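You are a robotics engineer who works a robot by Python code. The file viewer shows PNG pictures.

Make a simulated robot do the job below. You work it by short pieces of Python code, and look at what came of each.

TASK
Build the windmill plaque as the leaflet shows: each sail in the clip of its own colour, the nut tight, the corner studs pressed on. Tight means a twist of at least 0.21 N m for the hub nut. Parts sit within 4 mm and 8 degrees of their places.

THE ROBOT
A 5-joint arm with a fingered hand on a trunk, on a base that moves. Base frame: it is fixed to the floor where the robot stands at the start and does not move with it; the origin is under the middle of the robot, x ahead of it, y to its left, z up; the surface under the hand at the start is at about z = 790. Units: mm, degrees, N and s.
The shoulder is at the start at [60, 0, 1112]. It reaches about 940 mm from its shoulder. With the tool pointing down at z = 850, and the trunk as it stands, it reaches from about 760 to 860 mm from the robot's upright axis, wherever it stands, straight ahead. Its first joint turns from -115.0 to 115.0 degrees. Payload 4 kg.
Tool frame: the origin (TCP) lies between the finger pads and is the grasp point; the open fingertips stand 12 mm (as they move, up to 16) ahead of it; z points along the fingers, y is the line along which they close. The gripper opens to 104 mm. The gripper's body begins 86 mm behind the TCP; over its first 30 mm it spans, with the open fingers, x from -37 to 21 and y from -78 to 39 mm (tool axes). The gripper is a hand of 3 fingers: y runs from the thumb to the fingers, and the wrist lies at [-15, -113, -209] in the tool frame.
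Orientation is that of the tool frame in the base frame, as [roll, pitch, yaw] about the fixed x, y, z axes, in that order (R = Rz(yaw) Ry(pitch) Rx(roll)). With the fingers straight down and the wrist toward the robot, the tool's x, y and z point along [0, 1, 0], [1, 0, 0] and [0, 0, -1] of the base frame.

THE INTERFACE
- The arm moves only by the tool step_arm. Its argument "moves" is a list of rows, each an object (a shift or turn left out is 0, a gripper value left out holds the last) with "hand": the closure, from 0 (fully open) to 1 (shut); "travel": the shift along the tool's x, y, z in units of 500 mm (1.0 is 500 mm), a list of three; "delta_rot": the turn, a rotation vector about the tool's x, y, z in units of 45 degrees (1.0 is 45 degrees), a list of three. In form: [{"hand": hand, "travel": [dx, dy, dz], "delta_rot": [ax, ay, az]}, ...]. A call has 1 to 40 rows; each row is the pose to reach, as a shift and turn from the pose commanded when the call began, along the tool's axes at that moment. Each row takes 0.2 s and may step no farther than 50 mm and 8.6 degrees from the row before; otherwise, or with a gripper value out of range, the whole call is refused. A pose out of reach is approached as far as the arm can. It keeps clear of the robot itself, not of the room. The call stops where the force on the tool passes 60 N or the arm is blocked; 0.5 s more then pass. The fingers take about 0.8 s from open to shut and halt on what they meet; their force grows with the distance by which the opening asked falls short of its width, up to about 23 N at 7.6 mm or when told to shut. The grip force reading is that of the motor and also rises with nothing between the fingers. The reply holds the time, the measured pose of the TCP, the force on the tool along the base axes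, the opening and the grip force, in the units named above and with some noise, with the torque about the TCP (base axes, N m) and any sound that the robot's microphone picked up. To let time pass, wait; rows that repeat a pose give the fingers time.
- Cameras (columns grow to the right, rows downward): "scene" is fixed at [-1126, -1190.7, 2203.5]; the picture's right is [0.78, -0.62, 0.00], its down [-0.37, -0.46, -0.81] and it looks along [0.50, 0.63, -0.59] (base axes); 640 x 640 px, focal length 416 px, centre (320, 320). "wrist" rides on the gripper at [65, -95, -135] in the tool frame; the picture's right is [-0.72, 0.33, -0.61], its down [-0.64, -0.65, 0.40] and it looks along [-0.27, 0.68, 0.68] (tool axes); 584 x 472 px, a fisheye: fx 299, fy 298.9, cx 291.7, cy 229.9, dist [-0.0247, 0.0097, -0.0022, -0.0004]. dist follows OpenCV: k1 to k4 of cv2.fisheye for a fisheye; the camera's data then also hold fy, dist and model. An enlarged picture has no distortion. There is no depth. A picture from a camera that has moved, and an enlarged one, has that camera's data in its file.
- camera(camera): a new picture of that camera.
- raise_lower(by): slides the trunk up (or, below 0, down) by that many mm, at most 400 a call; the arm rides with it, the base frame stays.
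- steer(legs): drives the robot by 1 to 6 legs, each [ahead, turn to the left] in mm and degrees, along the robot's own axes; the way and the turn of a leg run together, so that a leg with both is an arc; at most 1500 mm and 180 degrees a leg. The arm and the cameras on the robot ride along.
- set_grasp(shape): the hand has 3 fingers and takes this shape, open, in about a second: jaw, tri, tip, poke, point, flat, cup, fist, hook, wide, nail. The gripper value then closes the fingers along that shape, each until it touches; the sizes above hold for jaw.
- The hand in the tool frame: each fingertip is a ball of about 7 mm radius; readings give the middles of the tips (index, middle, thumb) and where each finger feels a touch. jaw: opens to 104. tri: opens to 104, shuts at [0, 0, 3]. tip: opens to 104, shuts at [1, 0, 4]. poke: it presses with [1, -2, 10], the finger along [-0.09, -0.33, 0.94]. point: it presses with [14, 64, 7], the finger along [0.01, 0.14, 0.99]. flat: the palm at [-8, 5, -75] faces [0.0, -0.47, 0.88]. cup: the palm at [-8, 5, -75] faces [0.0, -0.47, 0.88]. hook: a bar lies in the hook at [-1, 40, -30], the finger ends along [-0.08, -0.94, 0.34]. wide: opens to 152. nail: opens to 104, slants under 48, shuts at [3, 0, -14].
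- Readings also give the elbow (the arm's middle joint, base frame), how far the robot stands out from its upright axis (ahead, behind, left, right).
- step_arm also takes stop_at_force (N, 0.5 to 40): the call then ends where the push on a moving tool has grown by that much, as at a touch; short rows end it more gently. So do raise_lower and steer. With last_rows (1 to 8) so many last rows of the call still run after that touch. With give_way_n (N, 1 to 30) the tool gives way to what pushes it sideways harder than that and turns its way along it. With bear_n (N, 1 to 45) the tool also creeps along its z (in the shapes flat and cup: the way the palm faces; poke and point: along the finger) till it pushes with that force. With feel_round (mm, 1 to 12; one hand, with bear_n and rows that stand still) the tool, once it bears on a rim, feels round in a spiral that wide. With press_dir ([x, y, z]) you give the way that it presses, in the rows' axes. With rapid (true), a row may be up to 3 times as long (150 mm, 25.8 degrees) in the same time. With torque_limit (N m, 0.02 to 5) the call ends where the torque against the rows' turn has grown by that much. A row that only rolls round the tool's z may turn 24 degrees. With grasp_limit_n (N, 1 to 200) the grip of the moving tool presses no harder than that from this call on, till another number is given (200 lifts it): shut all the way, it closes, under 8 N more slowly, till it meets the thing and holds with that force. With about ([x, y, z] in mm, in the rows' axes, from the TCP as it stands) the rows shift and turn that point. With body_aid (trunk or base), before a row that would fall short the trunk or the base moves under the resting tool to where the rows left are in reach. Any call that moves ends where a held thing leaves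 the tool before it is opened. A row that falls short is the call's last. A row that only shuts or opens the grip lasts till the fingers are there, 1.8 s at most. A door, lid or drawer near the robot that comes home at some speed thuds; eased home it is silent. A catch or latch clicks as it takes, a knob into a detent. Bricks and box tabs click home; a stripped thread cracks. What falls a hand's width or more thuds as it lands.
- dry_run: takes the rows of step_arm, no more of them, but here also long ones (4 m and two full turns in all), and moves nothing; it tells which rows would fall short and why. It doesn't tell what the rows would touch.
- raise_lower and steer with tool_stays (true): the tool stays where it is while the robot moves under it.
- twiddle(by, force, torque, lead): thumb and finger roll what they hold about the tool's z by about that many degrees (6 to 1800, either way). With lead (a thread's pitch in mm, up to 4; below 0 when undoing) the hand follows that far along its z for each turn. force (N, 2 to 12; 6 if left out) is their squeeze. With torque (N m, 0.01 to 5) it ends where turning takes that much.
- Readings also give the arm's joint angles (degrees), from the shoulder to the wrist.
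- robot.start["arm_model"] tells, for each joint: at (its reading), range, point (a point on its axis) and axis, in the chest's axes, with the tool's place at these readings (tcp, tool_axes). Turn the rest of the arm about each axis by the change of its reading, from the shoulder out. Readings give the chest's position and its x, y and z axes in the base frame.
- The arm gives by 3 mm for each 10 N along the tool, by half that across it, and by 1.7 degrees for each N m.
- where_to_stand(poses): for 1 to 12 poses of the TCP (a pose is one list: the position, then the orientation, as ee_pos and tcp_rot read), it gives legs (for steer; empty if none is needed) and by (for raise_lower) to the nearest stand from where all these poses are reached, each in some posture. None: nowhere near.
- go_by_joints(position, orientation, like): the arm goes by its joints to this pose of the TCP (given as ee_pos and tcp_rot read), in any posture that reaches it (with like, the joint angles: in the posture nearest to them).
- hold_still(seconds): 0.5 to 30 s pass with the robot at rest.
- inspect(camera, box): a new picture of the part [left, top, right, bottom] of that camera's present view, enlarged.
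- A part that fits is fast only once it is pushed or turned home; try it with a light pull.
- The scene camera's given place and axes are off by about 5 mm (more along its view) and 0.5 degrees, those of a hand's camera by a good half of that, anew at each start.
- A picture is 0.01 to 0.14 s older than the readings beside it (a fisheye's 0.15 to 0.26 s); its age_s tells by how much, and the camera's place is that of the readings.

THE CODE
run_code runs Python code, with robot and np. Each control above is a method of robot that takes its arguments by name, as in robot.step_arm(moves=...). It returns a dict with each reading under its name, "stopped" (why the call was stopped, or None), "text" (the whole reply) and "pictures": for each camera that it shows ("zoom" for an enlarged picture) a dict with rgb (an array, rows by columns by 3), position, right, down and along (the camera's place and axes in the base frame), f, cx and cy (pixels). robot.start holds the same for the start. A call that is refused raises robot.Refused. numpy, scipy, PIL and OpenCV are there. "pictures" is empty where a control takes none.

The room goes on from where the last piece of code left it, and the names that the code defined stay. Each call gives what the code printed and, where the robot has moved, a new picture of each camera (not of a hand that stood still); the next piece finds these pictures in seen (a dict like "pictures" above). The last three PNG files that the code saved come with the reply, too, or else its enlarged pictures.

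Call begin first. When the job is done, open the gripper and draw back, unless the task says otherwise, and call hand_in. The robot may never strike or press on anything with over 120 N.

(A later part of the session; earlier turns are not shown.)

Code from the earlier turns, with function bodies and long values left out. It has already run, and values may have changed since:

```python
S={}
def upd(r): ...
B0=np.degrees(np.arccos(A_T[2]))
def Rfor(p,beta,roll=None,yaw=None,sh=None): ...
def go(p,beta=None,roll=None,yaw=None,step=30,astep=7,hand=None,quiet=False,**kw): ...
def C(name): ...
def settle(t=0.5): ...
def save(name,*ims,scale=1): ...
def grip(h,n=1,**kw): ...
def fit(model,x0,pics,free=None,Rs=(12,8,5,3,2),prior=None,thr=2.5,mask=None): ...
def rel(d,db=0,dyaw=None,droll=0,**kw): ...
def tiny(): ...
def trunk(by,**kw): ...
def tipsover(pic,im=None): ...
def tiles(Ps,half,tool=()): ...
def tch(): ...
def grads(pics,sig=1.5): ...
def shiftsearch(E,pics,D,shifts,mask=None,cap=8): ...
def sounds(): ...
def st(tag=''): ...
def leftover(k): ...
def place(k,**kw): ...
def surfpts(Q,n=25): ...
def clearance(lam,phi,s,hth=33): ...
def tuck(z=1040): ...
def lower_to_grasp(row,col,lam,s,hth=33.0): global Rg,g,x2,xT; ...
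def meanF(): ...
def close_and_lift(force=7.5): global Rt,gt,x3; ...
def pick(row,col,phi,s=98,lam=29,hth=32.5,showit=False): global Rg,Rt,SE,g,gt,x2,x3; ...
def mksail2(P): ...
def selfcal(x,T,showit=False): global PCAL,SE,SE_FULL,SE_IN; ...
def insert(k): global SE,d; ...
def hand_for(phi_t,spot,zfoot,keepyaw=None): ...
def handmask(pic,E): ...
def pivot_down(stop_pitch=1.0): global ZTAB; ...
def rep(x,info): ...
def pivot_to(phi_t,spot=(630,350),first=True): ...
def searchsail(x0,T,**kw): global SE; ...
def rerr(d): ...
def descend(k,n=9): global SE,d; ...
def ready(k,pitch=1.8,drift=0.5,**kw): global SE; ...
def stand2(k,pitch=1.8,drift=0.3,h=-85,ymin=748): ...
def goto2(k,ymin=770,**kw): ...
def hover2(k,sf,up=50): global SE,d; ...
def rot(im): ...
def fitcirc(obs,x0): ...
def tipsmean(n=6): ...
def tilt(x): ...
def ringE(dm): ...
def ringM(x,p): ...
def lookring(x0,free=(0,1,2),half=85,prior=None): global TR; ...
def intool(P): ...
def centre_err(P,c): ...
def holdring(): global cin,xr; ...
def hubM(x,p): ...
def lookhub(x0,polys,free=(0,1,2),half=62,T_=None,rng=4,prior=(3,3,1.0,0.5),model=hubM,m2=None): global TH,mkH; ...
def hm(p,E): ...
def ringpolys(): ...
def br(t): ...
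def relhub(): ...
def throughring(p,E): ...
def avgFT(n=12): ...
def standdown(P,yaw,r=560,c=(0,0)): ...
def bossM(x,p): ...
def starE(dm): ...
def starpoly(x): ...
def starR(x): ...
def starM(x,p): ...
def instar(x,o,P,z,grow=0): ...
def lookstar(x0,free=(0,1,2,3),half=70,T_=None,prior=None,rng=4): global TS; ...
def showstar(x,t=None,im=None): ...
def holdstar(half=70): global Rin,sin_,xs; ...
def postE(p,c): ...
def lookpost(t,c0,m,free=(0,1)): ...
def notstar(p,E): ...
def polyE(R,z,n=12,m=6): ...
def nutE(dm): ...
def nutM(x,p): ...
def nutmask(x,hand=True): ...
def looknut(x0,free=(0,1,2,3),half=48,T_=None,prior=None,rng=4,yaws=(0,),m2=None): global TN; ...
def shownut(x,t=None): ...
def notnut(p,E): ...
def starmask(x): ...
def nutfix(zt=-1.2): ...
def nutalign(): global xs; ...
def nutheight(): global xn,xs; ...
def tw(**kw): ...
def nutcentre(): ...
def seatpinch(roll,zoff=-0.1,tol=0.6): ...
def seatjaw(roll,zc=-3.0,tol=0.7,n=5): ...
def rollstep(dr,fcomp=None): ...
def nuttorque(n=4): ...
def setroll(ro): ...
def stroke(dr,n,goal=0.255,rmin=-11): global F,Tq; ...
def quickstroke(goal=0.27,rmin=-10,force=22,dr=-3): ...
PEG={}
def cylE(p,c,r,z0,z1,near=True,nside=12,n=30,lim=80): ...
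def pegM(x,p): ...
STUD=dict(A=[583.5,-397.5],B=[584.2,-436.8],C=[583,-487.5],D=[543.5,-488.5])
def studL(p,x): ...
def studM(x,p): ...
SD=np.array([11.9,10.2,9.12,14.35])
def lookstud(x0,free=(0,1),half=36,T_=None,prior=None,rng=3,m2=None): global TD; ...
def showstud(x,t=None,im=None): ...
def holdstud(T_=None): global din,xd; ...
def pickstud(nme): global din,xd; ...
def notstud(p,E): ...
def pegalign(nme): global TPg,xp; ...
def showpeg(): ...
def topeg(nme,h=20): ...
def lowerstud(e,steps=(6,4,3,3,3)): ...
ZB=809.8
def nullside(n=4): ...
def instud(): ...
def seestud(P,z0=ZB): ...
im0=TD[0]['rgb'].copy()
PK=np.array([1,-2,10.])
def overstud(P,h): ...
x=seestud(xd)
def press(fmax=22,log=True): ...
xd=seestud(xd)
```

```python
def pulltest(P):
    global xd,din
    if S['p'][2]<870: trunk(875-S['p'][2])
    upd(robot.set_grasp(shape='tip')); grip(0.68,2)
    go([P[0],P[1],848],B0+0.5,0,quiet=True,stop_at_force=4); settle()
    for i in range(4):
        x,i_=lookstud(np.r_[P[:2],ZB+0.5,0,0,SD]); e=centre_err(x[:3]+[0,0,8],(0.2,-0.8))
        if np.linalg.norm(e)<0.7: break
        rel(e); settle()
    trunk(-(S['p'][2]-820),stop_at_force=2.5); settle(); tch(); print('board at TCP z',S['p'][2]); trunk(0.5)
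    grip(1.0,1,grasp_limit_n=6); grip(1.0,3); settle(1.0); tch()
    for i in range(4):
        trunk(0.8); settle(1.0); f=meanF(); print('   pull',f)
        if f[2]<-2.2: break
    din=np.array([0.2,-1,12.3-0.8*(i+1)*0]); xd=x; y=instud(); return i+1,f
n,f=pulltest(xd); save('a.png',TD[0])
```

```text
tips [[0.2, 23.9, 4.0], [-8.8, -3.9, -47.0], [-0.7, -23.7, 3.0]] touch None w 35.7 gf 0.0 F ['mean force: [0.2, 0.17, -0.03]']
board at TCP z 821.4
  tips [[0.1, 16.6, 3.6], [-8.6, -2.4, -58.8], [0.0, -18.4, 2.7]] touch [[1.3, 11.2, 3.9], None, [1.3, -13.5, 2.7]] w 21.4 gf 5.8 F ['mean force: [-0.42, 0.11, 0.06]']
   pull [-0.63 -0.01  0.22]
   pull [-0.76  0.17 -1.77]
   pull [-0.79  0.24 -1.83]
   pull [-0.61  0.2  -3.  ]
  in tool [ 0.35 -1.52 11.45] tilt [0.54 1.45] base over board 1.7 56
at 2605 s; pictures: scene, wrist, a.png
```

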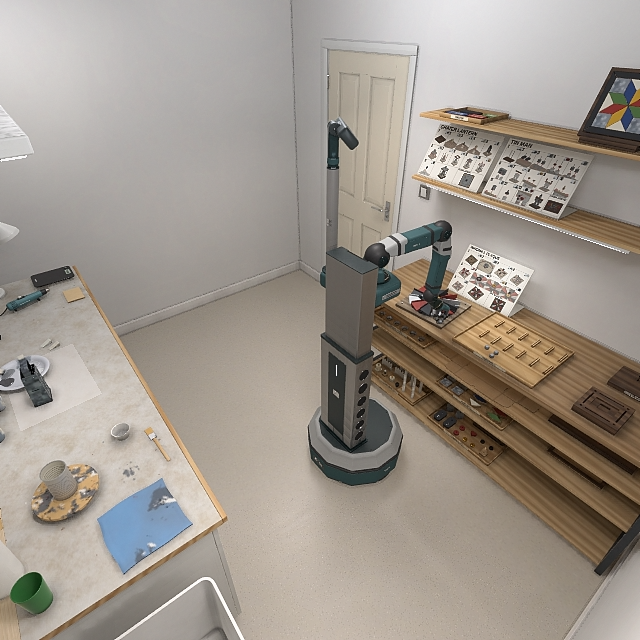

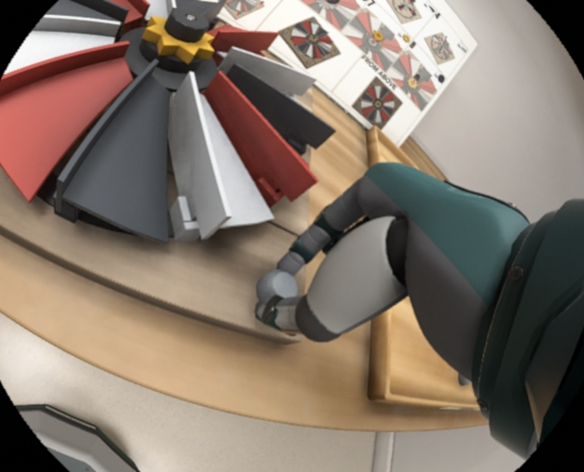

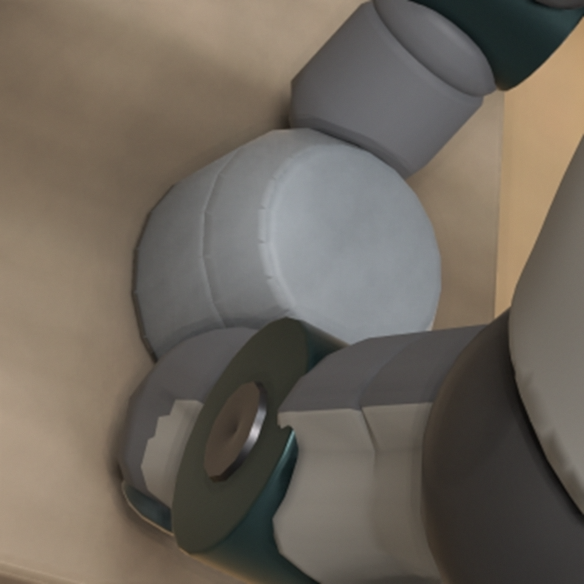

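```python
trunk(-3); grip(0.68,3); settle(); trunk(30,stop_at_force=4)
SEATED={'NR':xd[:2].copy()}
for nme in PEG:
    pic=C('peg'+nme); o=pic['position']; P=PEG[nme]; PEG[nme]=o+(P-o)*(ZB-o[2])/(P[2]-o[2])
print(PEG)
def pegalign(nme):
    global xp,TPg
    P=PEG[nme]; tiles([],30); c=S['p']+S['R']@din
    T2=tiles([c+[0,0,7],P+[0,0,3]],[36,22]); holdstud(T_=T2[:1]); TPg=T2[1]
    mk=lambda p,E: hm(p,E)&notstud(p,E)
    x=np.r_[P,3.92]; sh=np.array([[a,b,0] for a in np.arange(-3,3.1,0.2) for b in np.arange(-3,3.1,0.2)])
    x[:3]+=sh[shiftsearch(pegM(x,TPg),[TPg],grads([TPg]),sh,mk,cap=5).argmax()]
    xp,i=fit(pegM,x,[TPg],free=[0,1],Rs=(5,3,2),thr=0.8,mask=mk); e=xp[:3]-xd[:3]
    print('  peg',xp[:2],int(i['n']*i['inl']),'err',e[:2],'base over board %.1f'%-e[2]); S['pn']=int(i['n']*i['inl']); return e
def topeg(nme,h=20):
    P=PEG[nme]; trunk(62)
    go([P[0],P[1],905],B0+0.5,0,quiet=True); trunk(-40,stop_at_force=3)
    if S['r']['stopped']: raise RuntimeError('touched')
    c=S['R']@din; go([P[0]-c[0],P[1]-c[1],ZB+h+12.3],B0+0.5,0,quiet=True,stop_at_force=3); settle()
    for i in range(6):
        e=pegalign(nme)
        if S['pn']<10: showpeg(); raise RuntimeError('peg not seen')
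        if np.hypot(*e[:2])<0.45: break
        rel([e[0],e[1],0]); settle()
    showpeg(); return e
def lowerstud(e):
    h=-e[2]
    for dz in (h-11.5,3,3,2.5,2,2):
        trunk(-dz,stop_at_force=3); s_=S['r']['stopped']; sounds(); settle(1.0); f=meanF()
        print('   TCP z %.1f'%S['p'][2],'F',f,S['r'].get('touch'))
        if s_ or f[2]>1.5 or S['p'][2]<822.3: break
    x=instud(); return x
pickstud('B'); e=topeg('NL'); x=lowerstud(e)
```

```text
{'FL': array([797.85, 131.17, 809.8 ]), 'NL': array([535.37, 109.62, 809.8 ]), 'NR': array([ 557.18, -153.89,  809.8 ]), 'FR': array([ 819.93, -133.33,  809.8 ])}
[ 584.02 -436.69] {'n': 68, 'inl': 0.44, 'med': 0.69} [0.07 1.14] az -40 34.5
[ 584.1  -435.57] {'n': 78, 'inl': 0.5, 'med': 0.53} [-0.05  0.36] az -40 34.5
  (force stop) trunk [ 583.7 -437.4  807.9] [ 0.6 -0.1  0.3]
  tips [[0.4, 24.1, 3.8], [-8.9, -4.2, -47.2], [0.3, -24.6, 3.4]] touch [None, None, [3.4, -27.2, 12.2]] w 35.7 gf 0.1 F ['mean force: [0.16, -0.44, 0.64]']
floor at TCP z 807.9
  tips [[0.3, 16.8, 4.0], [-7.3, -1.8, -59.0], [-0.3, -17.0, 1.7]] touch [[-1.1, 12.0, 2.5], None, [-0.8, -11.6, 2.5]] w 22.6 gf 5.8 F ['mean force: [-0.06, -0.33, 0.19]']
  stud [ 586.1  -438.8   795.38   -0.58   -0.51] 48 in tool [-0.55  1.72 12.3 ]
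  stud [ 586.29 -438.55  811.4    -1.18   -1.48] 54 in tool [-0.81  2.04 12.3 ]
  tips [[0.3, 16.8, 4.0], [-7.3, -1.8, -59.0], [-0.3, -17.0, 1.7]] touch [[-0.5, 12.2, 1.7], None, [-0.2, -10.5, 1.6]] w 22.6 gf 6.2 F ['mean force: [-0.26, -0.19, 0.18]']
  stud [535.11 108.03 828.53   0.84  -3.48] 60 in tool [-0.89  2.27 12.3 ]
  peg [533.87 109.24] 19 err [-1.24  1.21] base over board 18.7
  stud [535.52 108.64 828.74   0.92  -3.45] 62 in tool [-0.9   2.28 12.3 ]
  peg [535.88 108.35] 14 err [ 0.36 -0.29] base over board 18.9
  stud [535.54 108.64 828.75   0.89  -3.5 ] 63 in tool [-0.9   2.29 12.3 ]
  peg [535.86 108.33] 15 err [ 0.31 -0.31] base over board 19.0
   TCP z 834.4 F [ 0.11 -0.17  0.14] [[-0.8, 12.2, 1.6], None, [0.8, -10.7, 2.0]]
   TCP z 831.2 F [-0.19  0.    0.13] [[-0.8, 12.1, 1.7], None, [0.8, -11.7, 2.0]]
   TCP z 828.0 F [ 1.24  0.29 -0.09] [[-1.8, 12.7, 3.2], None, [0.0, -11.6, 2.0]]
   TCP z 826.2 F [0.7  0.18 0.04] [[-1.1, 12.5, 3.7], None, [-0.8, -10.2, 2.1]]
   TCP z 824.8 F [1.01 0.38 0.  ] [[-0.8, 12.6, 3.1], None, [0.2, -10.0, 1.3]]
   TCP z 822.0 F [0.29 0.01 0.34] [[-1.3, 12.8, 3.2], None, [0.0, -11.1, 2.1]]
  in tool [-0.82  2.86 11.99] tilt [ 1.56 -2.51] base over board 0.7 60
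at 2652 s; pictures: scene, wrist, a.png
```

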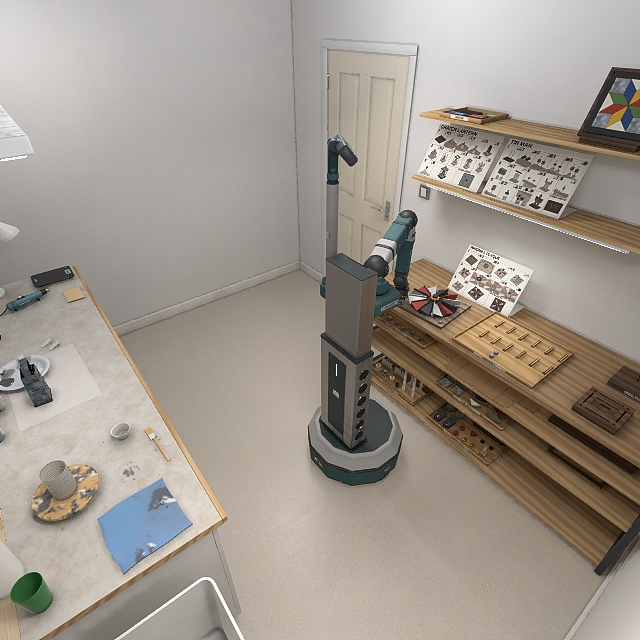

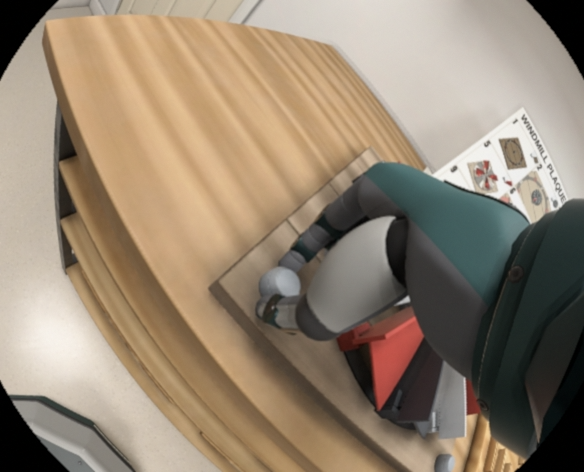

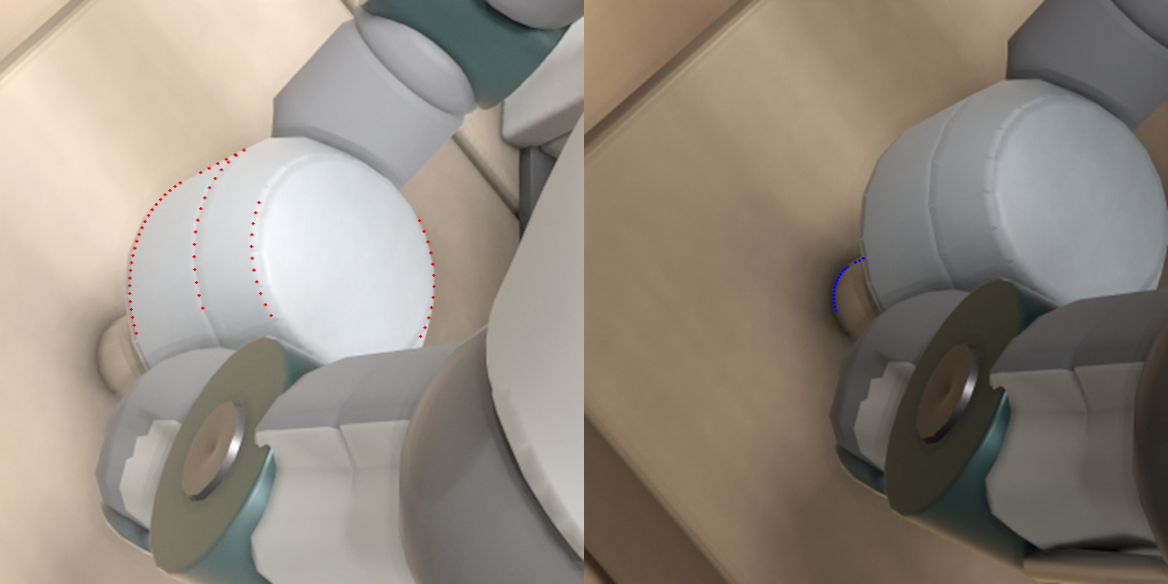

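```python
def letgo(nme):
    grip(0.66,3); settle(); tch(); trunk(25,stop_at_force=4); settle()
    x=seestud(PEG[nme]); SEATED[nme]=x[:2].copy(); trunk(35,stop_at_force=4); rel([0,0,905-S['p'][2]])
letgo('NL')
pickstud('C'); e=topeg('FR'); x=lowerstud(e)
```

```text
tips [[-1.0, 25.9, 4.3], [-7.6, -4.1, -48.4], [0.2, -25.9, 3.5]] touch None w 37.7 gf 0.0 F ['mean force: [0.19, -0.33, 0.59]']
  stud [533.89 110.54 809.96   0.05   0.65] 95
[ 583.25 -490.71] {'n': 62, 'inl': 0.4, 'med': 0.73} [-1.68 -2.71] az -44 33.3
[ 583.18 -488.41] {'n': 71, 'inl': 0.46, 'med': 0.66} [0.1  0.06] az -44 33.3
  (force stop) trunk [ 582.8 -490.7  808.7] [0.3 0.3 0.7]
  tips [[0.1, 24.6, 3.2], [-7.8, -3.8, -47.3], [-0.4, -24.9, 2.6]] touch [[2.0, 25.4, 12.5], None, None] w 33.1 gf 0.1 F ['mean force: [0.18, 0.36, 0.97]']
floor at TCP z 808.7
  tips [[0.0, 14.9, 4.1], [-8.1, -2.5, -57.9], [-0.4, -18.6, 3.0]] touch [[1.0, 9.4, 1.7], None, [-1.0, -12.9, 0.9]] w 19.6 gf 6.4 F ['mean force: [0.03, 0.24, 0.12]']
  stud [ 584.56 -490.8   795.65   -2.01   -1.8 ] 57 in tool [ 0.13  0.36 12.3 ]
  stud [ 583.69 -491.71  810.75   -1.97   -1.52] 57 in tool [ 0.1   0.36 12.3 ]
  tips [[0.0, 14.9, 4.1], [-8.1, -2.5, -57.9], [-0.4, -18.6, 3.0]] touch [[1.3, 9.7, 3.0], None, [-0.6, -13.4, 1.2]] w 19.6 gf 6.2 F ['mean force: [0.42, -0.25, -0.03]']
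  stud [ 819.91 -132.75  828.35   -0.61   -0.17] 54 in tool [-0.34  0.68 12.3 ]
  peg [ 819.08 -132.01] 18 err [-0.83  0.74] base over board 18.6
  stud [ 819.03 -133.91  828.34   -0.46   -0.16] 51 in tool [ 0.13  0.64 12.3 ]
  peg [ 819.25 -133.19] 23 err [0.22 0.72] base over board 18.5
  stud [ 818.71 -130.48  827.63   -0.61   -0.09] 48 in tool [ 0.12  0.65 12.3 ]
  peg [ 818.38 -131.12] 10 err [-0.32 -0.65] base over board 17.8
  stud [ 818.26 -132.79  828.09   -0.58   -0.2 ] 51 in tool [ 0.12  0.64 12.3 ]
  peg [ 818.6  -132.55] 18 err [0.34 0.24] base over board 18.3
   TCP z 834.2 F [-0.08  0.1  -0.04] [[0.2, 10.6, 2.0], None, [-1.1, -12.3, 1.5]]
   TCP z 831.1 F [ 0.69 -0.1   0.06] [[0.3, 10.7, 3.2], None, [-0.8, -11.3, 1.2]]
   TCP z 828.3 F [ 1.72 -0.37  1.17] [[0.0, 10.6, 3.7], None, [-0.7, -11.7, 1.5]]
   TCP z 825.3 F [ 2.86 -0.2   0.46] [[-0.1, 11.1, 3.1], None, [-1.2, -12.6, 0.7]]
   TCP z 823.3 F [ 1.42 -0.04  0.17] [[0.3, 11.5, 2.4], None, [-1.2, -11.9, 1.0]]
   TCP z 822.2 F [ 1.63 -0.34  1.63] [[0.8, 12.0, 4.5], None, [-1.0, -12.1, 1.2]]
  in tool [ 0.45 -0.86 10.05] tilt [-1.84  0.61] base over board 1.4 57
at 2705 s; pictures: scene, wrist, a.png
```

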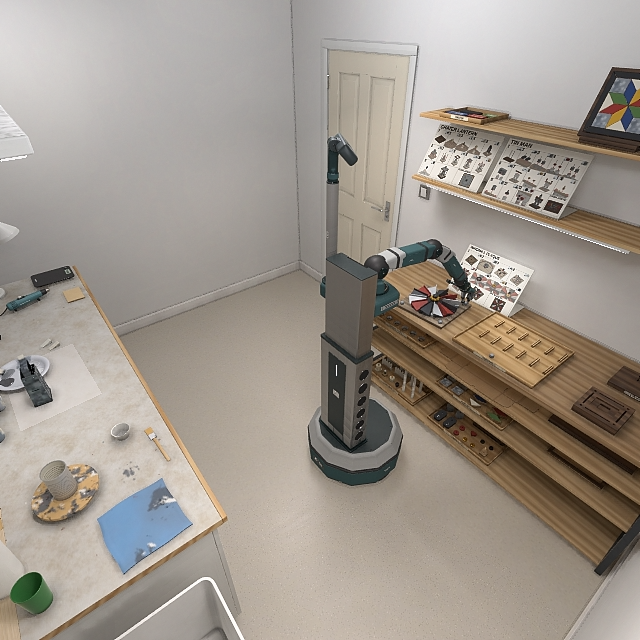

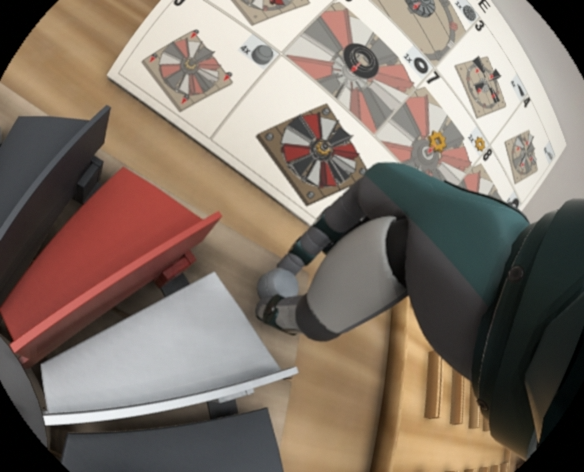

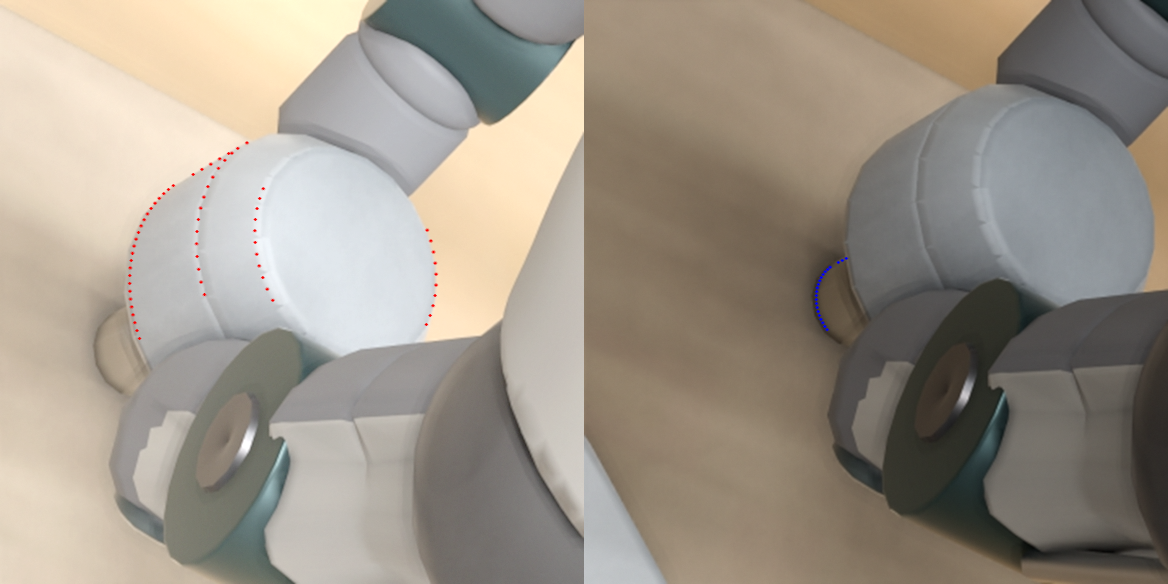

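```python
def letgo(nme):
    grip(0.71,3); settle(); tch(); trunk(25,stop_at_force=4); settle()
    x=seestud(PEG[nme]); SEATED[nme]=x[:2].copy(); trunk(35,stop_at_force=4); rel([0,0,905-S['p'][2]])
letgo('FR'); STUD['D']=[543.5,-490.5]
pickstud('D'); e=topeg('FL'); x=lowerstud(e)
```

```text
tips [[-0.1, 23.6, 4.2], [-8.8, -4.3, -48.3], [0.3, -24.3, 2.8]] touch [None, None, [4.7, -27.1, 11.6]] w 32.2 gf 0.0 F ['mean force: [-0.12, 0.24, 0.37]']
  stud [ 817.93 -130.99  810.33    0.54    0.63] 93
[ 544.64 -489.16] {'n': 62, 'inl': 0.4, 'med': 0.73} [0.1  0.96] az -46 32.8
[ 545.11 -489.39] {'n': 74, 'inl': 0.48, 'med': 0.64} [0.79 0.54] az -46 32.8
[ 544.04 -488.93] {'n': 67, 'inl': 0.43, 'med': 0.57} [-0.39  0.1 ] az -46 32.8
  tips [[-0.2, 24.0, 4.2], [-8.7, -3.4, -46.5], [0.5, -25.5, 2.7]] touch [None, None, [2.2, -27.9, 12.4]] w 33.3 gf 0.0 F ['mean force: [0.29, 0.11, 0.66]']
floor at TCP z 807.5
  tips [[-0.1, 14.3, 3.8], [-7.7, -3.5, -59.3], [-0.4, -18.1, 2.6]] touch [[-0.1, 10.1, 3.2], None, [0.3, -14.9, 2.8]] w 17.7 gf 5.7 F ['mean force: [-0.44, 0.35, 0.76]']
  stud [ 543.67 -490.36  795.69   -0.93   -0.13] 49 in tool [-1.05 -0.79 12.3 ]
  stud [ 545.22 -490.34  810.77   -0.61    0.24] 51 in tool [-1.07 -0.73 12.3 ]
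  tips [[-0.1, 14.3, 3.8], [-7.7, -3.5, -59.3], [-0.4, -18.1, 2.6]] touch [[-0.5, 9.6, 3.5], None, [-2.4, -13.2, 1.8]] w 17.6 gf 6.0 F ['mean force: [-0.1, 0.09, -0.27]']
  stud [799.21 128.59 829.    -0.66   0.32] 51 in tool [-1.92 -0.01 12.3 ]
  peg [798.18 130.85] 31 err [-1.03  2.27] base over board 19.2
  stud [797.76 131.91 827.9   -0.36  -0.39] 46 in tool [-1.24 -0.31 12.3 ]
  peg [797.75 131.31] 9 err [-0.02 -0.59] base over board 18.1
Traceback (most recent call last):
  File "code206", line 5, in <module>
    pickstud('D'); e=topeg('FL'); x=lowerstud(e)
                     ~~~~~^^^^^^
  File "code204", line 22, in topeg
    if S['pn']<10: showpeg(); raise RuntimeError('peg not seen')
                              ^^^^^^^^^^^^^^^^^^^^^^^^^^^^^^^^^^
RuntimeError: peg not seen
at 2746 s; pictures: scene, wrist, a.png
```

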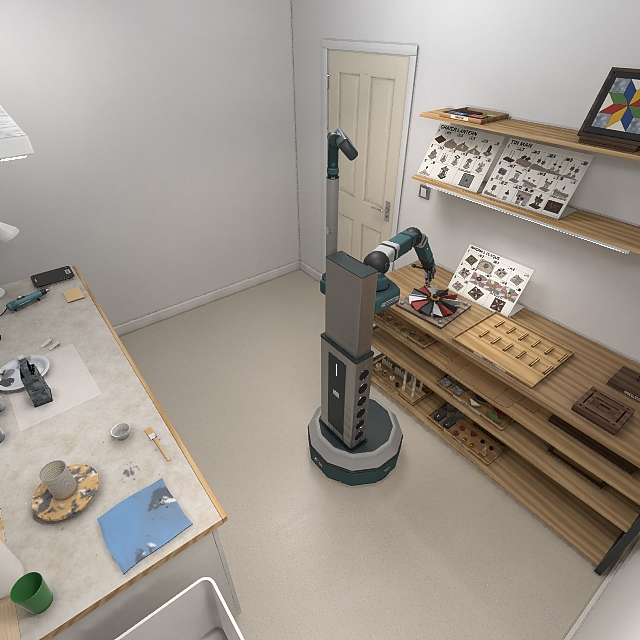

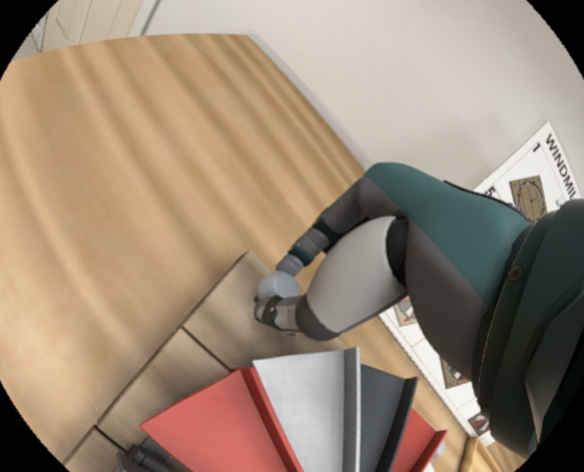

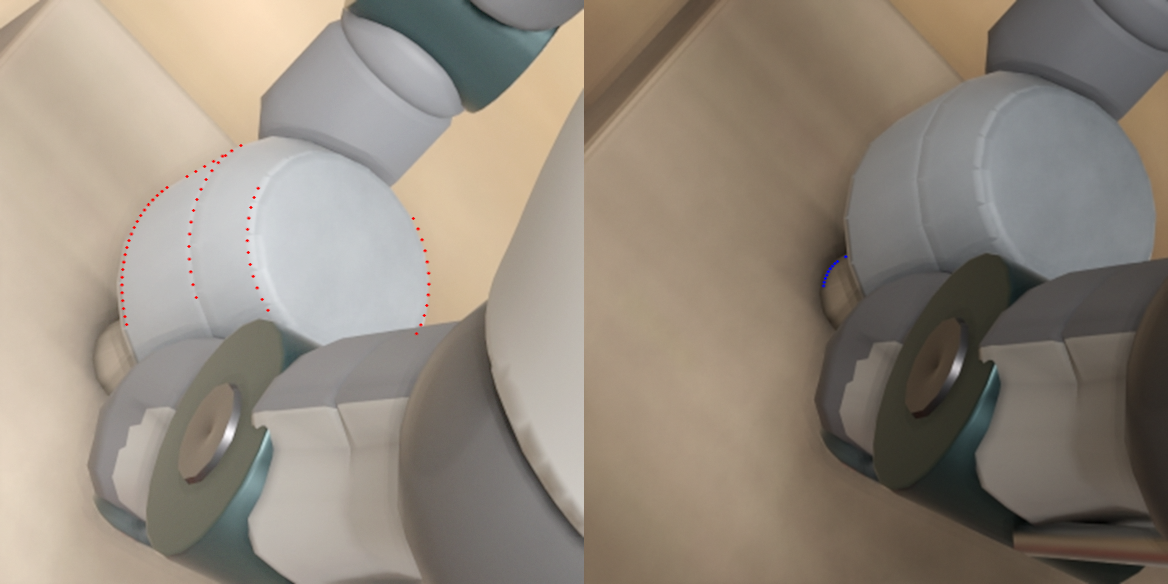

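```python
trunk(4); settle()
for i in range(6):
    e=pegalign('FL')
    if np.hypot(*e[:2])<0.45: break
    rel([e[0],e[1],0]); settle()
showpeg()
if S['pn']>=12 and np.hypot(*e[:2])<0.7: x=lowerstud(e)
```

```text
stud [798.16 131.58 832.95  -0.14  -0.55] 49 in tool [-1.25 -0.33 12.3 ]
  peg [798.51 130.99] 23 err [ 0.35 -0.59] base over board 23.1
  stud [798.73 129.61 832.13  -0.19  -0.55] 51 in tool [-1.25 -0.3  12.3 ]
  peg [797.59 129.63] 28 err [-1.13  0.02] base over board 22.3
  stud [796.42 131.35 832.13  -0.08   1.2 ] 51 in tool [-0.72 -0.38 12.3 ]
  peg [797.58 130.75] 16 err [ 1.16 -0.6 ] base over board 22.3
  stud [798.23 130.23 832.15  -0.29   1.27] 51 in tool [-0.74 -0.4  12.3 ]
  peg [798.22 130.3 ] 27 err [-0.01  0.07] base over board 22.3
   TCP z 834.3 F [ 0.05 -0.08  0.06] [[-0.2, 10.1, 3.4], None, [-0.7, -13.4, 2.1]]
   TCP z 831.7 F [-0.33  0.07  0.21] [[-0.4, 9.7, 3.4], None, [-1.3, -13.3, 2.3]]
   TCP z 828.8 F [1.75 0.73 0.22] [[-0.1, 11.1, 2.7], None, [-1.0, -12.1, 1.5]]
   TCP z 825.8 F [ 0.87  0.17 -0.26] [[-0.6, 9.5, 3.2], None, [-0.2, -12.0, 1.4]]
   TCP z 823.9 F [0.74 0.48 0.41] [[-0.5, 10.1, 3.4], None, [-1.0, -12.7, 2.2]]
  (force stop) trunk [797.1 130.3 821.9] [0.1 0.1 0.3]
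   TCP z 821.9 F [-0.19 -0.08  0.32] [[0.1, 11.1, 3.9], None, [0.4, -13.2, 2.2]]
  in tool [-1.25  0.4  12.57] tilt [ 1.14 -1.69] base over board -0.1 46
at 2762 s; pictures: scene, wrist, a.png
```

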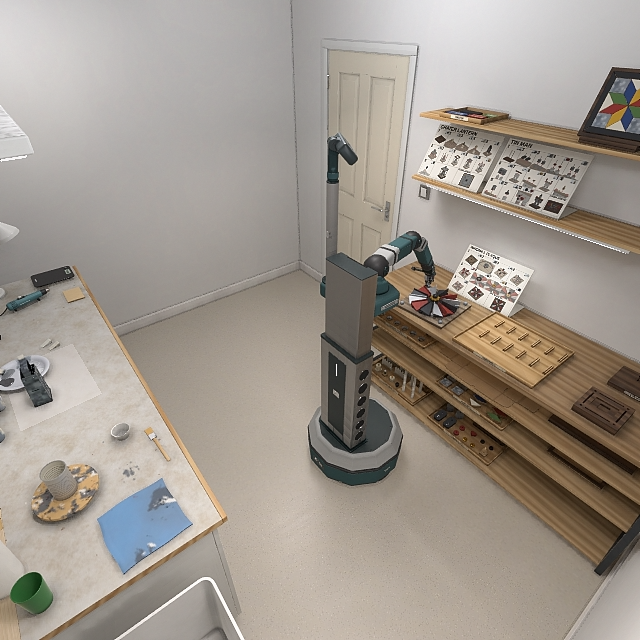

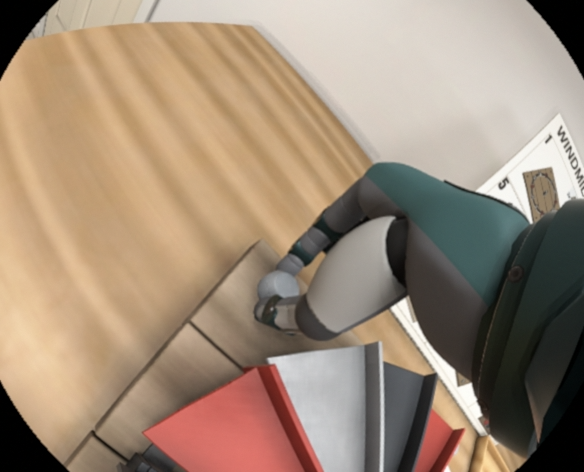

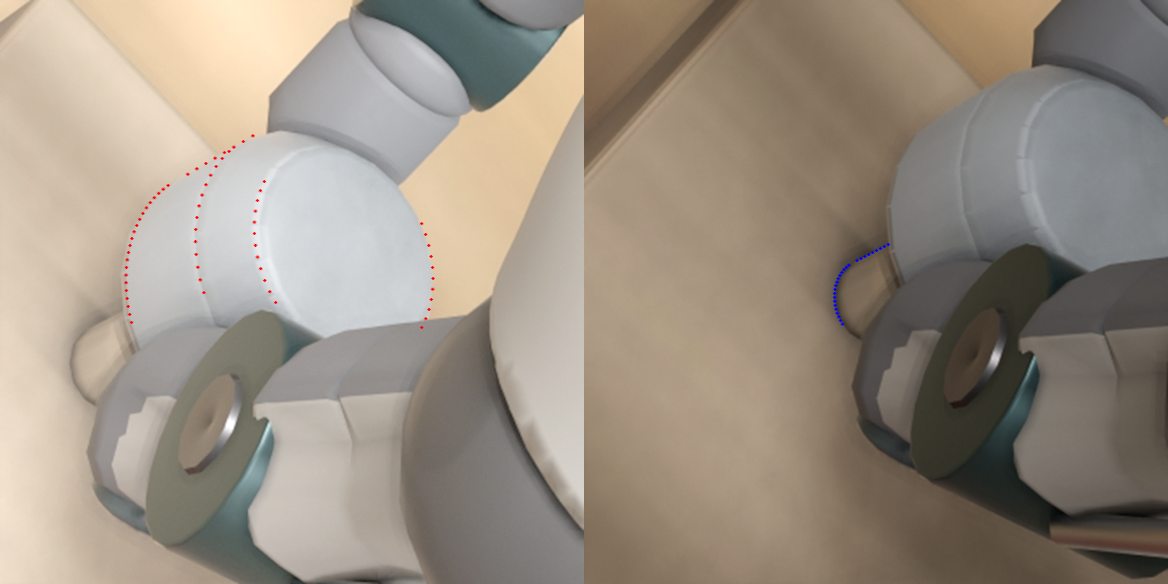

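```python
letgo('FL'); upd(robot.set_grasp(shape='poke')); settle()
ims=[]
for nme in ('FL','NL','FR'):
    P=np.r_[SEATED[nme],ZB]; print(nme)
    go([P[0],P[1],905],B0,0,quiet=True); trunk(-35,stop_at_force=3)
    if S['r']['stopped']: raise RuntimeError('touched')
    overstud(P,14)
    if S['r']['stopped']: raise RuntimeError('touched')
    x=seestud(P); e=x[:2]-(S['p']+S['R']@PK)[:2]; print('  tip to stud',e)
    if np.linalg.norm(e)>1.2: rel([e[0],e[1],0]); settle()
    press(log=(nme=='FL')); x=seestud(P); ims.append(TD[0]['rgb'].copy()); SEATED[nme]=x[:2].copy()
    trunk(30); rel([0,0,905-S['p'][2]])
save('a.png',*ims,scale=0.8); st()
```

```text
tips [[-0.2, 22.3, 3.4], [-8.6, -2.4, -46.8], [-0.4, -24.3, 3.2]] touch [None, None, [4.1, -28.5, 12.8]] w 30.5 gf 0.0 F ['mean force: [-0.14, 0.51, 0.33]']
  stud [797.5  130.99 811.08  -0.38  -0.92] 95
FL
  stud [796.24 131.28 811.11  -0.34  -1.17] 129
  tip to stud [-0.61  2.28]
  (force stop) trunk [796.7 131.7 837.7] [1.3 0.2 0.4]
   dz 0.1 F [0.43 0.21 2.51] tip z 834.4 [1.8, -0.3, 3.1] []
   dz -0.8 F [0.76 0.5  4.53] tip z 835.4 [2.2, 2.0, 2.4] []
   dz -1.5 F [4.16 0.72 4.46] tip z 834.4 [3.5, -5.0, 1.5] []
   dz -0.8 F [-6.05  0.91  6.66] tip z 832.6 [2.6, -4.1, 1.2] []
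   pressed with [-6.05  0.91  6.66]
  stud [796.59 130.28 812.83  -0.24  -0.67] 132
NL
  stud [533.23 109.9  810.31  -0.33   0.36] 112
  tip to stud [ 0.34 -0.07]
  (force stop) trunk [534.3 108.2 837.1] [-0.4 -0.5  1.1]
   pressed with [ 7.88  4.22 10.15]
  stud [534.2  108.56 812.5    0.     1.29] 123
FR
  stud [ 817.44 -133.05  811.24   -0.81   -0.8 ] 129
  tip to stud [ 0.01 -0.74]
  (force stop) trunk [ 819.8 -131.   836.7] [ 0.  -0.1  1.4]
   pressed with [ 7.31 -0.42  9.3 ]
  stud [ 819.64 -131.38  811.22   -0.4    -0.43] 143
 t 2829.9 p [ 818.4 -131.   906.2] abr [-7.46 37.   -0.25 -0.07] F [-0.4  0.2  0.9] T [ 0.03  0.   -0.03] w 0.1 gf 0.0 q [ 6.9 84.6 54.3  4.1  0.2] base [ 47.9 -51.6  -0.7] cz 1362.8
at 2830 s; pictures: scene, wrist, a.png
```

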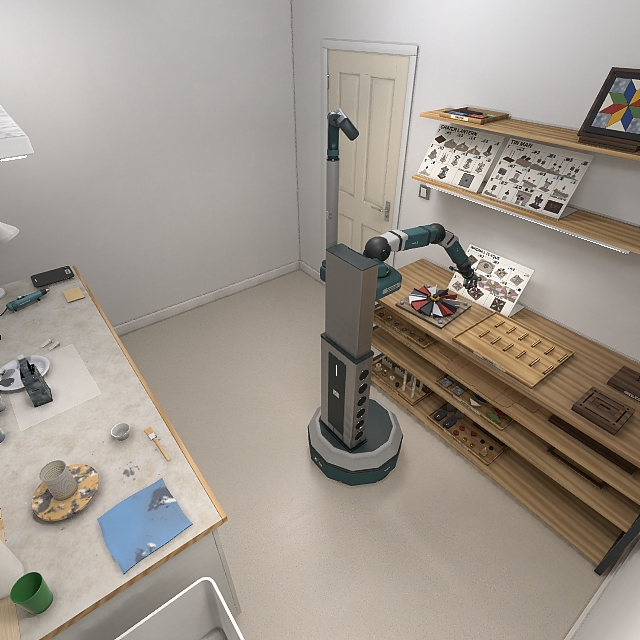

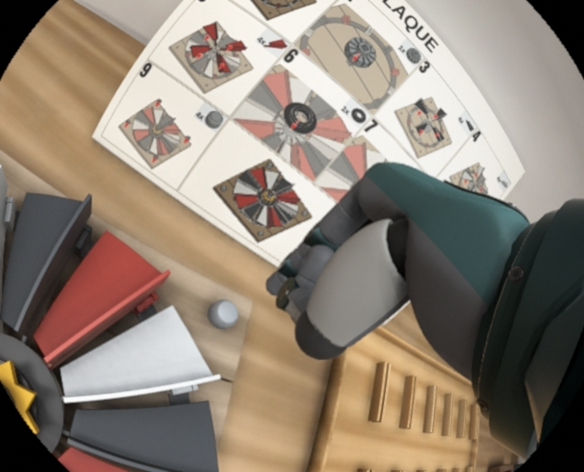

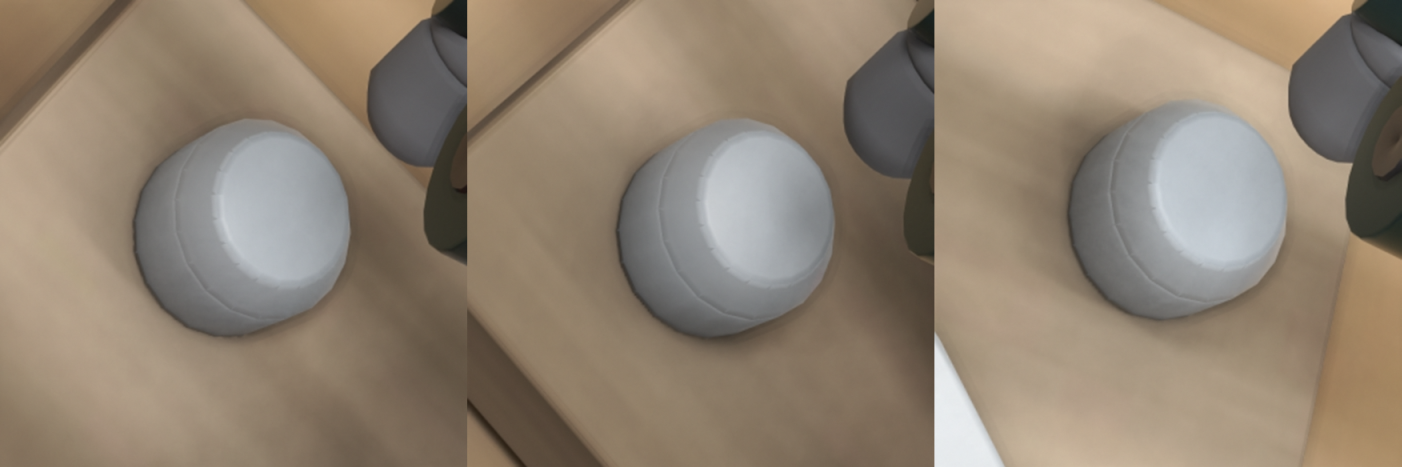

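```python
def pull(nme):
    P=np.r_[SEATED[nme],ZB]; print(nme)
    go([P[0],P[1],905],B0+0.5,0,hand=0.7,quiet=True); dz=1335-S['cp'][2]
    if dz<-10: rel([0,0,-dz]); trunk(dz)
    trunk(-57,stop_at_force=3); settle()
    if S['p'][2]>853: raise RuntimeError('touched')
    for i in range(4):
        x,i_=lookstud(np.r_[P[:2],ZB+0.8,0,0,SD]); e=centre_err(x[:3]+[0,0,8],(0.2,-0.8))
        if np.linalg.norm(e)<0.7: break
        rel(e); settle()
    trunk(-(S['p'][2]-822.5),stop_at_force=2.5); settle(); tch()
    grip(1.0,1,grasp_limit_n=6); grip(1.0,3); settle(1.0); tch(); n=0
    for i in range(5):
        trunk(0.8); n+=1; settle(1.0); f=meanF(); print('   pull',f)
        if f[2]<-2.4: break
    trunk(-0.8*n,stop_at_force=4); grip(0.7,3); settle(); trunk(60,stop_at_force=4); rel([0,0,905-S['p'][2]]); return f[2]
upd(robot.set_grasp(shape='tip')); grip(0.7,2)
RES={n:pull(n) for n in ('FR','FL','NL')}; print(RES); tiny()
```

```text
FR
  tips [[-0.5, 22.8, 3.8], [-9.6, -3.8, -47.6], [-0.5, -24.3, 3.5]] touch None w 33.5 gf 0.1 F ['mean force: [0.66, 0.3, -0.33]']
  tips [[0.7, 15.9, 4.5], [-8.4, -1.7, -57.9], [-0.1, -16.7, 2.9]] touch [[-0.2, 11.8, 3.1], None, [1.2, -13.8, 3.9]] w 17.8 gf 5.9 F ['mean force: [0.68, 0.59, 0.56]']
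   pull [ 0.46  0.31 -0.07]
   pull [ 0.36  0.06 -0.1 ]
   pull [-0.39  0.14 -2.14]
   pull [-0.89  0.05 -2.59]
FL
  tips [[0.3, 23.2, 4.0], [-7.6, -2.6, -47.5], [-0.4, -23.7, 2.3]] touch None w 29.3 gf 0.1 F ['mean force: [-0.34, -0.07, -0.12]']
  tips [[0.9, 17.1, 4.1], [-8.0, -1.9, -58.0], [-0.4, -17.4, 3.3]] touch [[-0.8, 12.5, 3.3], None, [-1.0, -12.3, 2.7]] w 19.2 gf 6.0 F ['mean force: [1.38, 1.97, -0.55]']
   pull [ 1.37  2.25 -1.64]
   pull [ 2.35  2.16 -2.62]
NL
  tips [[-0.4, 22.5, 3.6], [-9.2, -2.9, -47.9], [0.4, -24.3, 3.1]] touch None w 29.8 gf 0.1 F ['mean force: [-0.13, -0.44, -0.02]']
  tips [[-0.5, 15.6, 4.8], [-7.1, -2.6, -57.4], [0.3, -17.2, 2.4]] touch [[-0.8, 11.8, 3.2], None, [-1.2, -12.0, 2.7]] w 16.2 gf 6.1 F ['mean force: [1.28, 2.15, -0.04]']
   pull [ 1.77  2.27 -0.07]
   pull [ 1.98  2.2  -0.31]
   pull [ 1.97  2.43 -1.48]
   pull [ 2.39  2.15 -1.88]
   pull [2.06 2.04 0.36]
  (force stop) trunk [534.3 110.7 826.5] [0.5 0.9 2.5]
{'FR': np.float64(-2.59), 'FL': np.float64(-2.62), 'NL': np.float64(0.36)}
at 2918 s; pictures: scene, wrist, n.png
```

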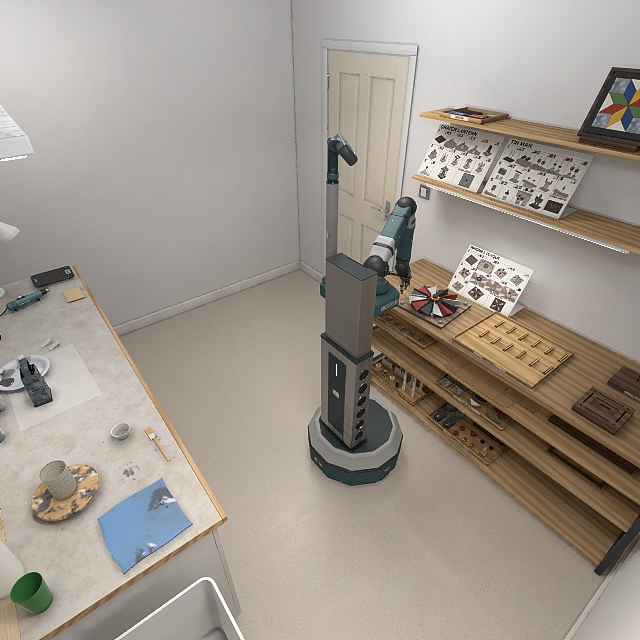

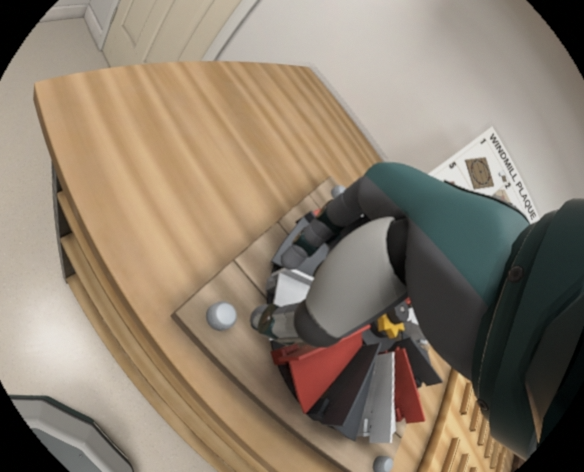

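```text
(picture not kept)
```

```python
grip(0.7,1,grasp_limit_n=200); upd(robot.set_grasp(shape='poke')); settle(); print(S['r']['fingertips'])
def press2(nme,tiltb=15,fmax=24):
    P=np.r_[SEATED[nme],ZB]; print(nme); b=B0+tiltb
    go([P[0],P[1],905],b,0,quiet=True); dz=1320-S['cp'][2]
    if dz<-10: rel([0,0,-dz]); trunk(dz)
    tipc=np.array([1.8,-0.4,2.8]); R=Rfor(P+[0,0,25],b,0)
    go(np.r_[P[:2],ZB+15.4+7.5+38]-R@tipc,b,0,quiet=True); trunk(-24,stop_at_force=3); settle()
    if S['r']['stopped'] or S['r'].get('touch'): raise RuntimeError('touched')
    for i in range(3):
        x=seestud(P); e=x[:2]-(S['p']+S['R']@tipc)[:2]
        if np.linalg.norm(e)<1.3: break
        rel([e[0],e[1],0]); settle()
    trunk(-20,stop_at_force=2); settle()
    for i in range(16):
        trunk(-1.3); sounds(); settle(); sounds(); f=meanF()
        print('   F',f,'tip z %.1f'%(S['p']+S['R']@np.array(S['r']['fingertips'][0]))[2],S['r']['fingertips'][0],S['r'].get('touch'))
        if f[2]>fmax or np.hypot(*f[:2])>3.5+0.25*f[2]: break
    trunk(30); settle(); x=seestud(P); SEATED[nme]=x[:2].copy(); im=TD[0]['rgb'].copy(); trunk(30); rel([0,0,905-S['p'][2]]); return im
save('a.png',press2('NL'))
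```

```text
[[3.0, -0.7, 3.4], [-8.6, -3.0, -46.3], [6.4, -3.2, -40.4]]
NL
  stud [535.76 110.1  809.7   -0.59  -0.77] 95
  (force stop) trunk [535.7 107.  836. ] [-0.8 -0.5  1.1]
   F [-1.33 -0.3   3.86] tip z 831.4 [2.0, 2.2, 4.1] [[2.1, -0.3, 8.3], None, None]
   F [-0.86  0.46  4.42] tip z 831.9 [2.3, 0.7, 3.7] [[2.1, 0.9, 9.5], None, None]
   F [-0.4  -0.19  7.75] tip z 831.2 [2.3, 0.7, 3.7] [[2.0, -1.1, 6.3], None, None]
   F [-0.91  1.19  9.78] tip z 830.9 [2.3, 0.7, 3.7] [[1.9, -1.0, 7.1], None, None]
   F [-0.06  1.19 11.87] tip z 832.2 [1.9, 2.5, 2.9] [[2.0, 1.6, 9.0], None, None]
   F [ 1.21  1.33 16.81] tip z 832.1 [1.9, 2.5, 2.9] [[1.7, 3.1, 9.8], None, None]
   F [ 4.6   1.38 19.56] tip z 830.9 [2.2, -1.5, 3.2] [[1.9, -0.3, 9.1], None, None]
   F [ 7.93  4.05 20.27] tip z 831.4 [3.2, -1.7, 2.1] [[1.3, -1.1, 9.0], None, None]
  stud [534.23 107.81 810.15   0.21   0.06] 110
at 2940 s; pictures: scene, wrist, a.png
```

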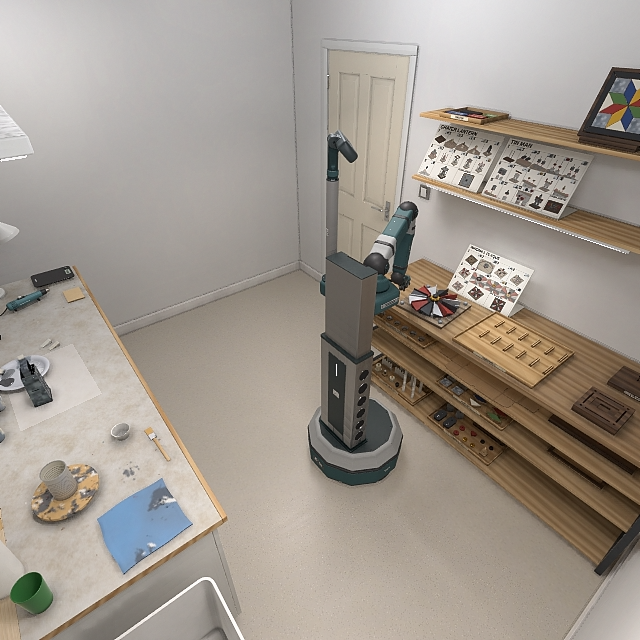

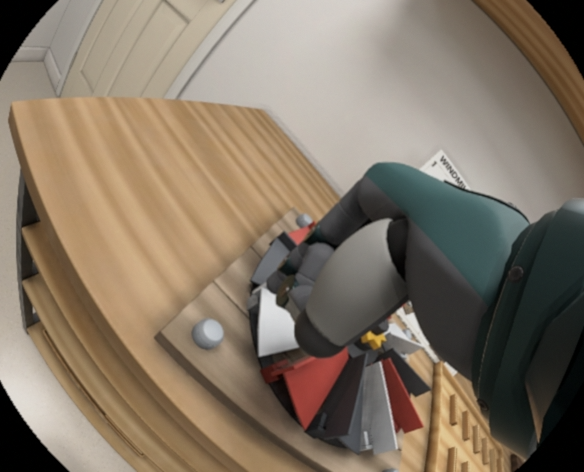

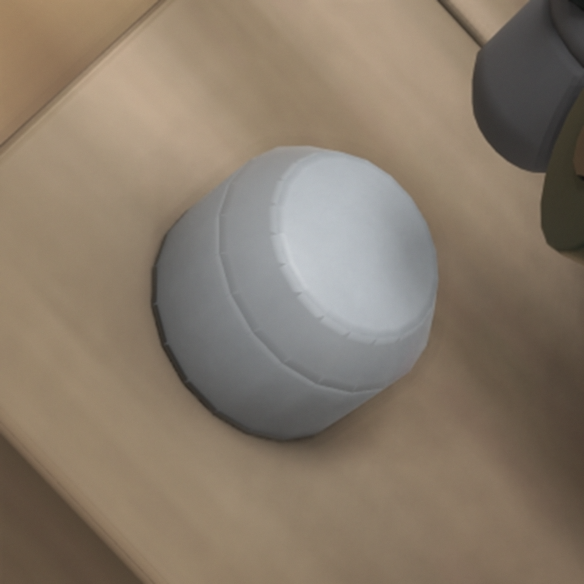

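```python
def pull(nme,fp=3.2):
    P=np.r_[SEATED[nme],ZB]; print(nme)
    go([P[0],P[1],905],B0+0.5,0,hand=0.7,quiet=True); dz=1335-S['cp'][2]
    if dz<-10: rel([0,0,-dz]); trunk(dz)
    trunk(-57,stop_at_force=3); settle()
    if S['p'][2]>853: raise RuntimeError('touched')
    for i in range(4):
        x,i_=lookstud(np.r_[P[:2],ZB,0,0,SD]); e=centre_err(x[:3]+[0,0,8],(0.0,-1.0))
        if np.linalg.norm(e)<0.7: break
        rel(e); settle()
    trunk(-(S['p'][2]-822.5),stop_at_force=2.5); settle()
    grip(1.0,1,grasp_limit_n=6); grip(1.0,3); nullside(5); tch(); n=0; z0=S['p'][2]
    for i in range(7):
        trunk(0.7); n+=1; settle(1.5); f=meanF(); print('   pull',f,'z %.1f'%S['p'][2])
        if f[2]<-fp: break
    trunk(-0.7*n,stop_at_force=5); grip(0.7,3); settle(); trunk(60,stop_at_force=4); rel([0,0,905-S['p'][2]]); return f[2]
upd(robot.set_grasp(shape='tip')); grip(0.7,2)
RES['NL']=pull('NL'); print(RES); tiny()
```

```text
NL
  (force stop) trunk [535.  109.9 823.5] [ 0.2 -0.6  1. ]
  side force [ 0.36 -0.19  0.01] [532.3 110.2 822.8]
  tips [[-0.1, 16.8, 4.2], [-9.4, -1.8, -54.8], [0.3, -16.9, 1.9]] touch [[-0.4, 12.8, 2.4], None, [-1.5, -10.9, 1.9]] w 22.5 gf 3.6 F ['mean force: [0.36, -0.19, 0.01]']
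   pull [-1.19  0.63 -0.49] z 823.0
   pull [-0.73 -0.11 -0.8 ] z 823.4
   pull [-0.5   0.24 -1.14] z 825.1
   pull [-0.29 -0.01 -1.68] z 825.2
   pull [-0.15 -0.29 -0.44] z 826.0
   pull [-0.36 -0.17 -0.3 ] z 826.5
   pull [-0.55 -0.03  0.16] z 827.9
  (force stop) trunk [534.5 111.6 827.1] [-0.4  0.9  3.4]
{'FR': np.float64(-2.59), 'FL': np.float64(-2.62), 'NL': np.float64(0.16)}
at 2982 s; pictures: scene, wrist, n.png
```

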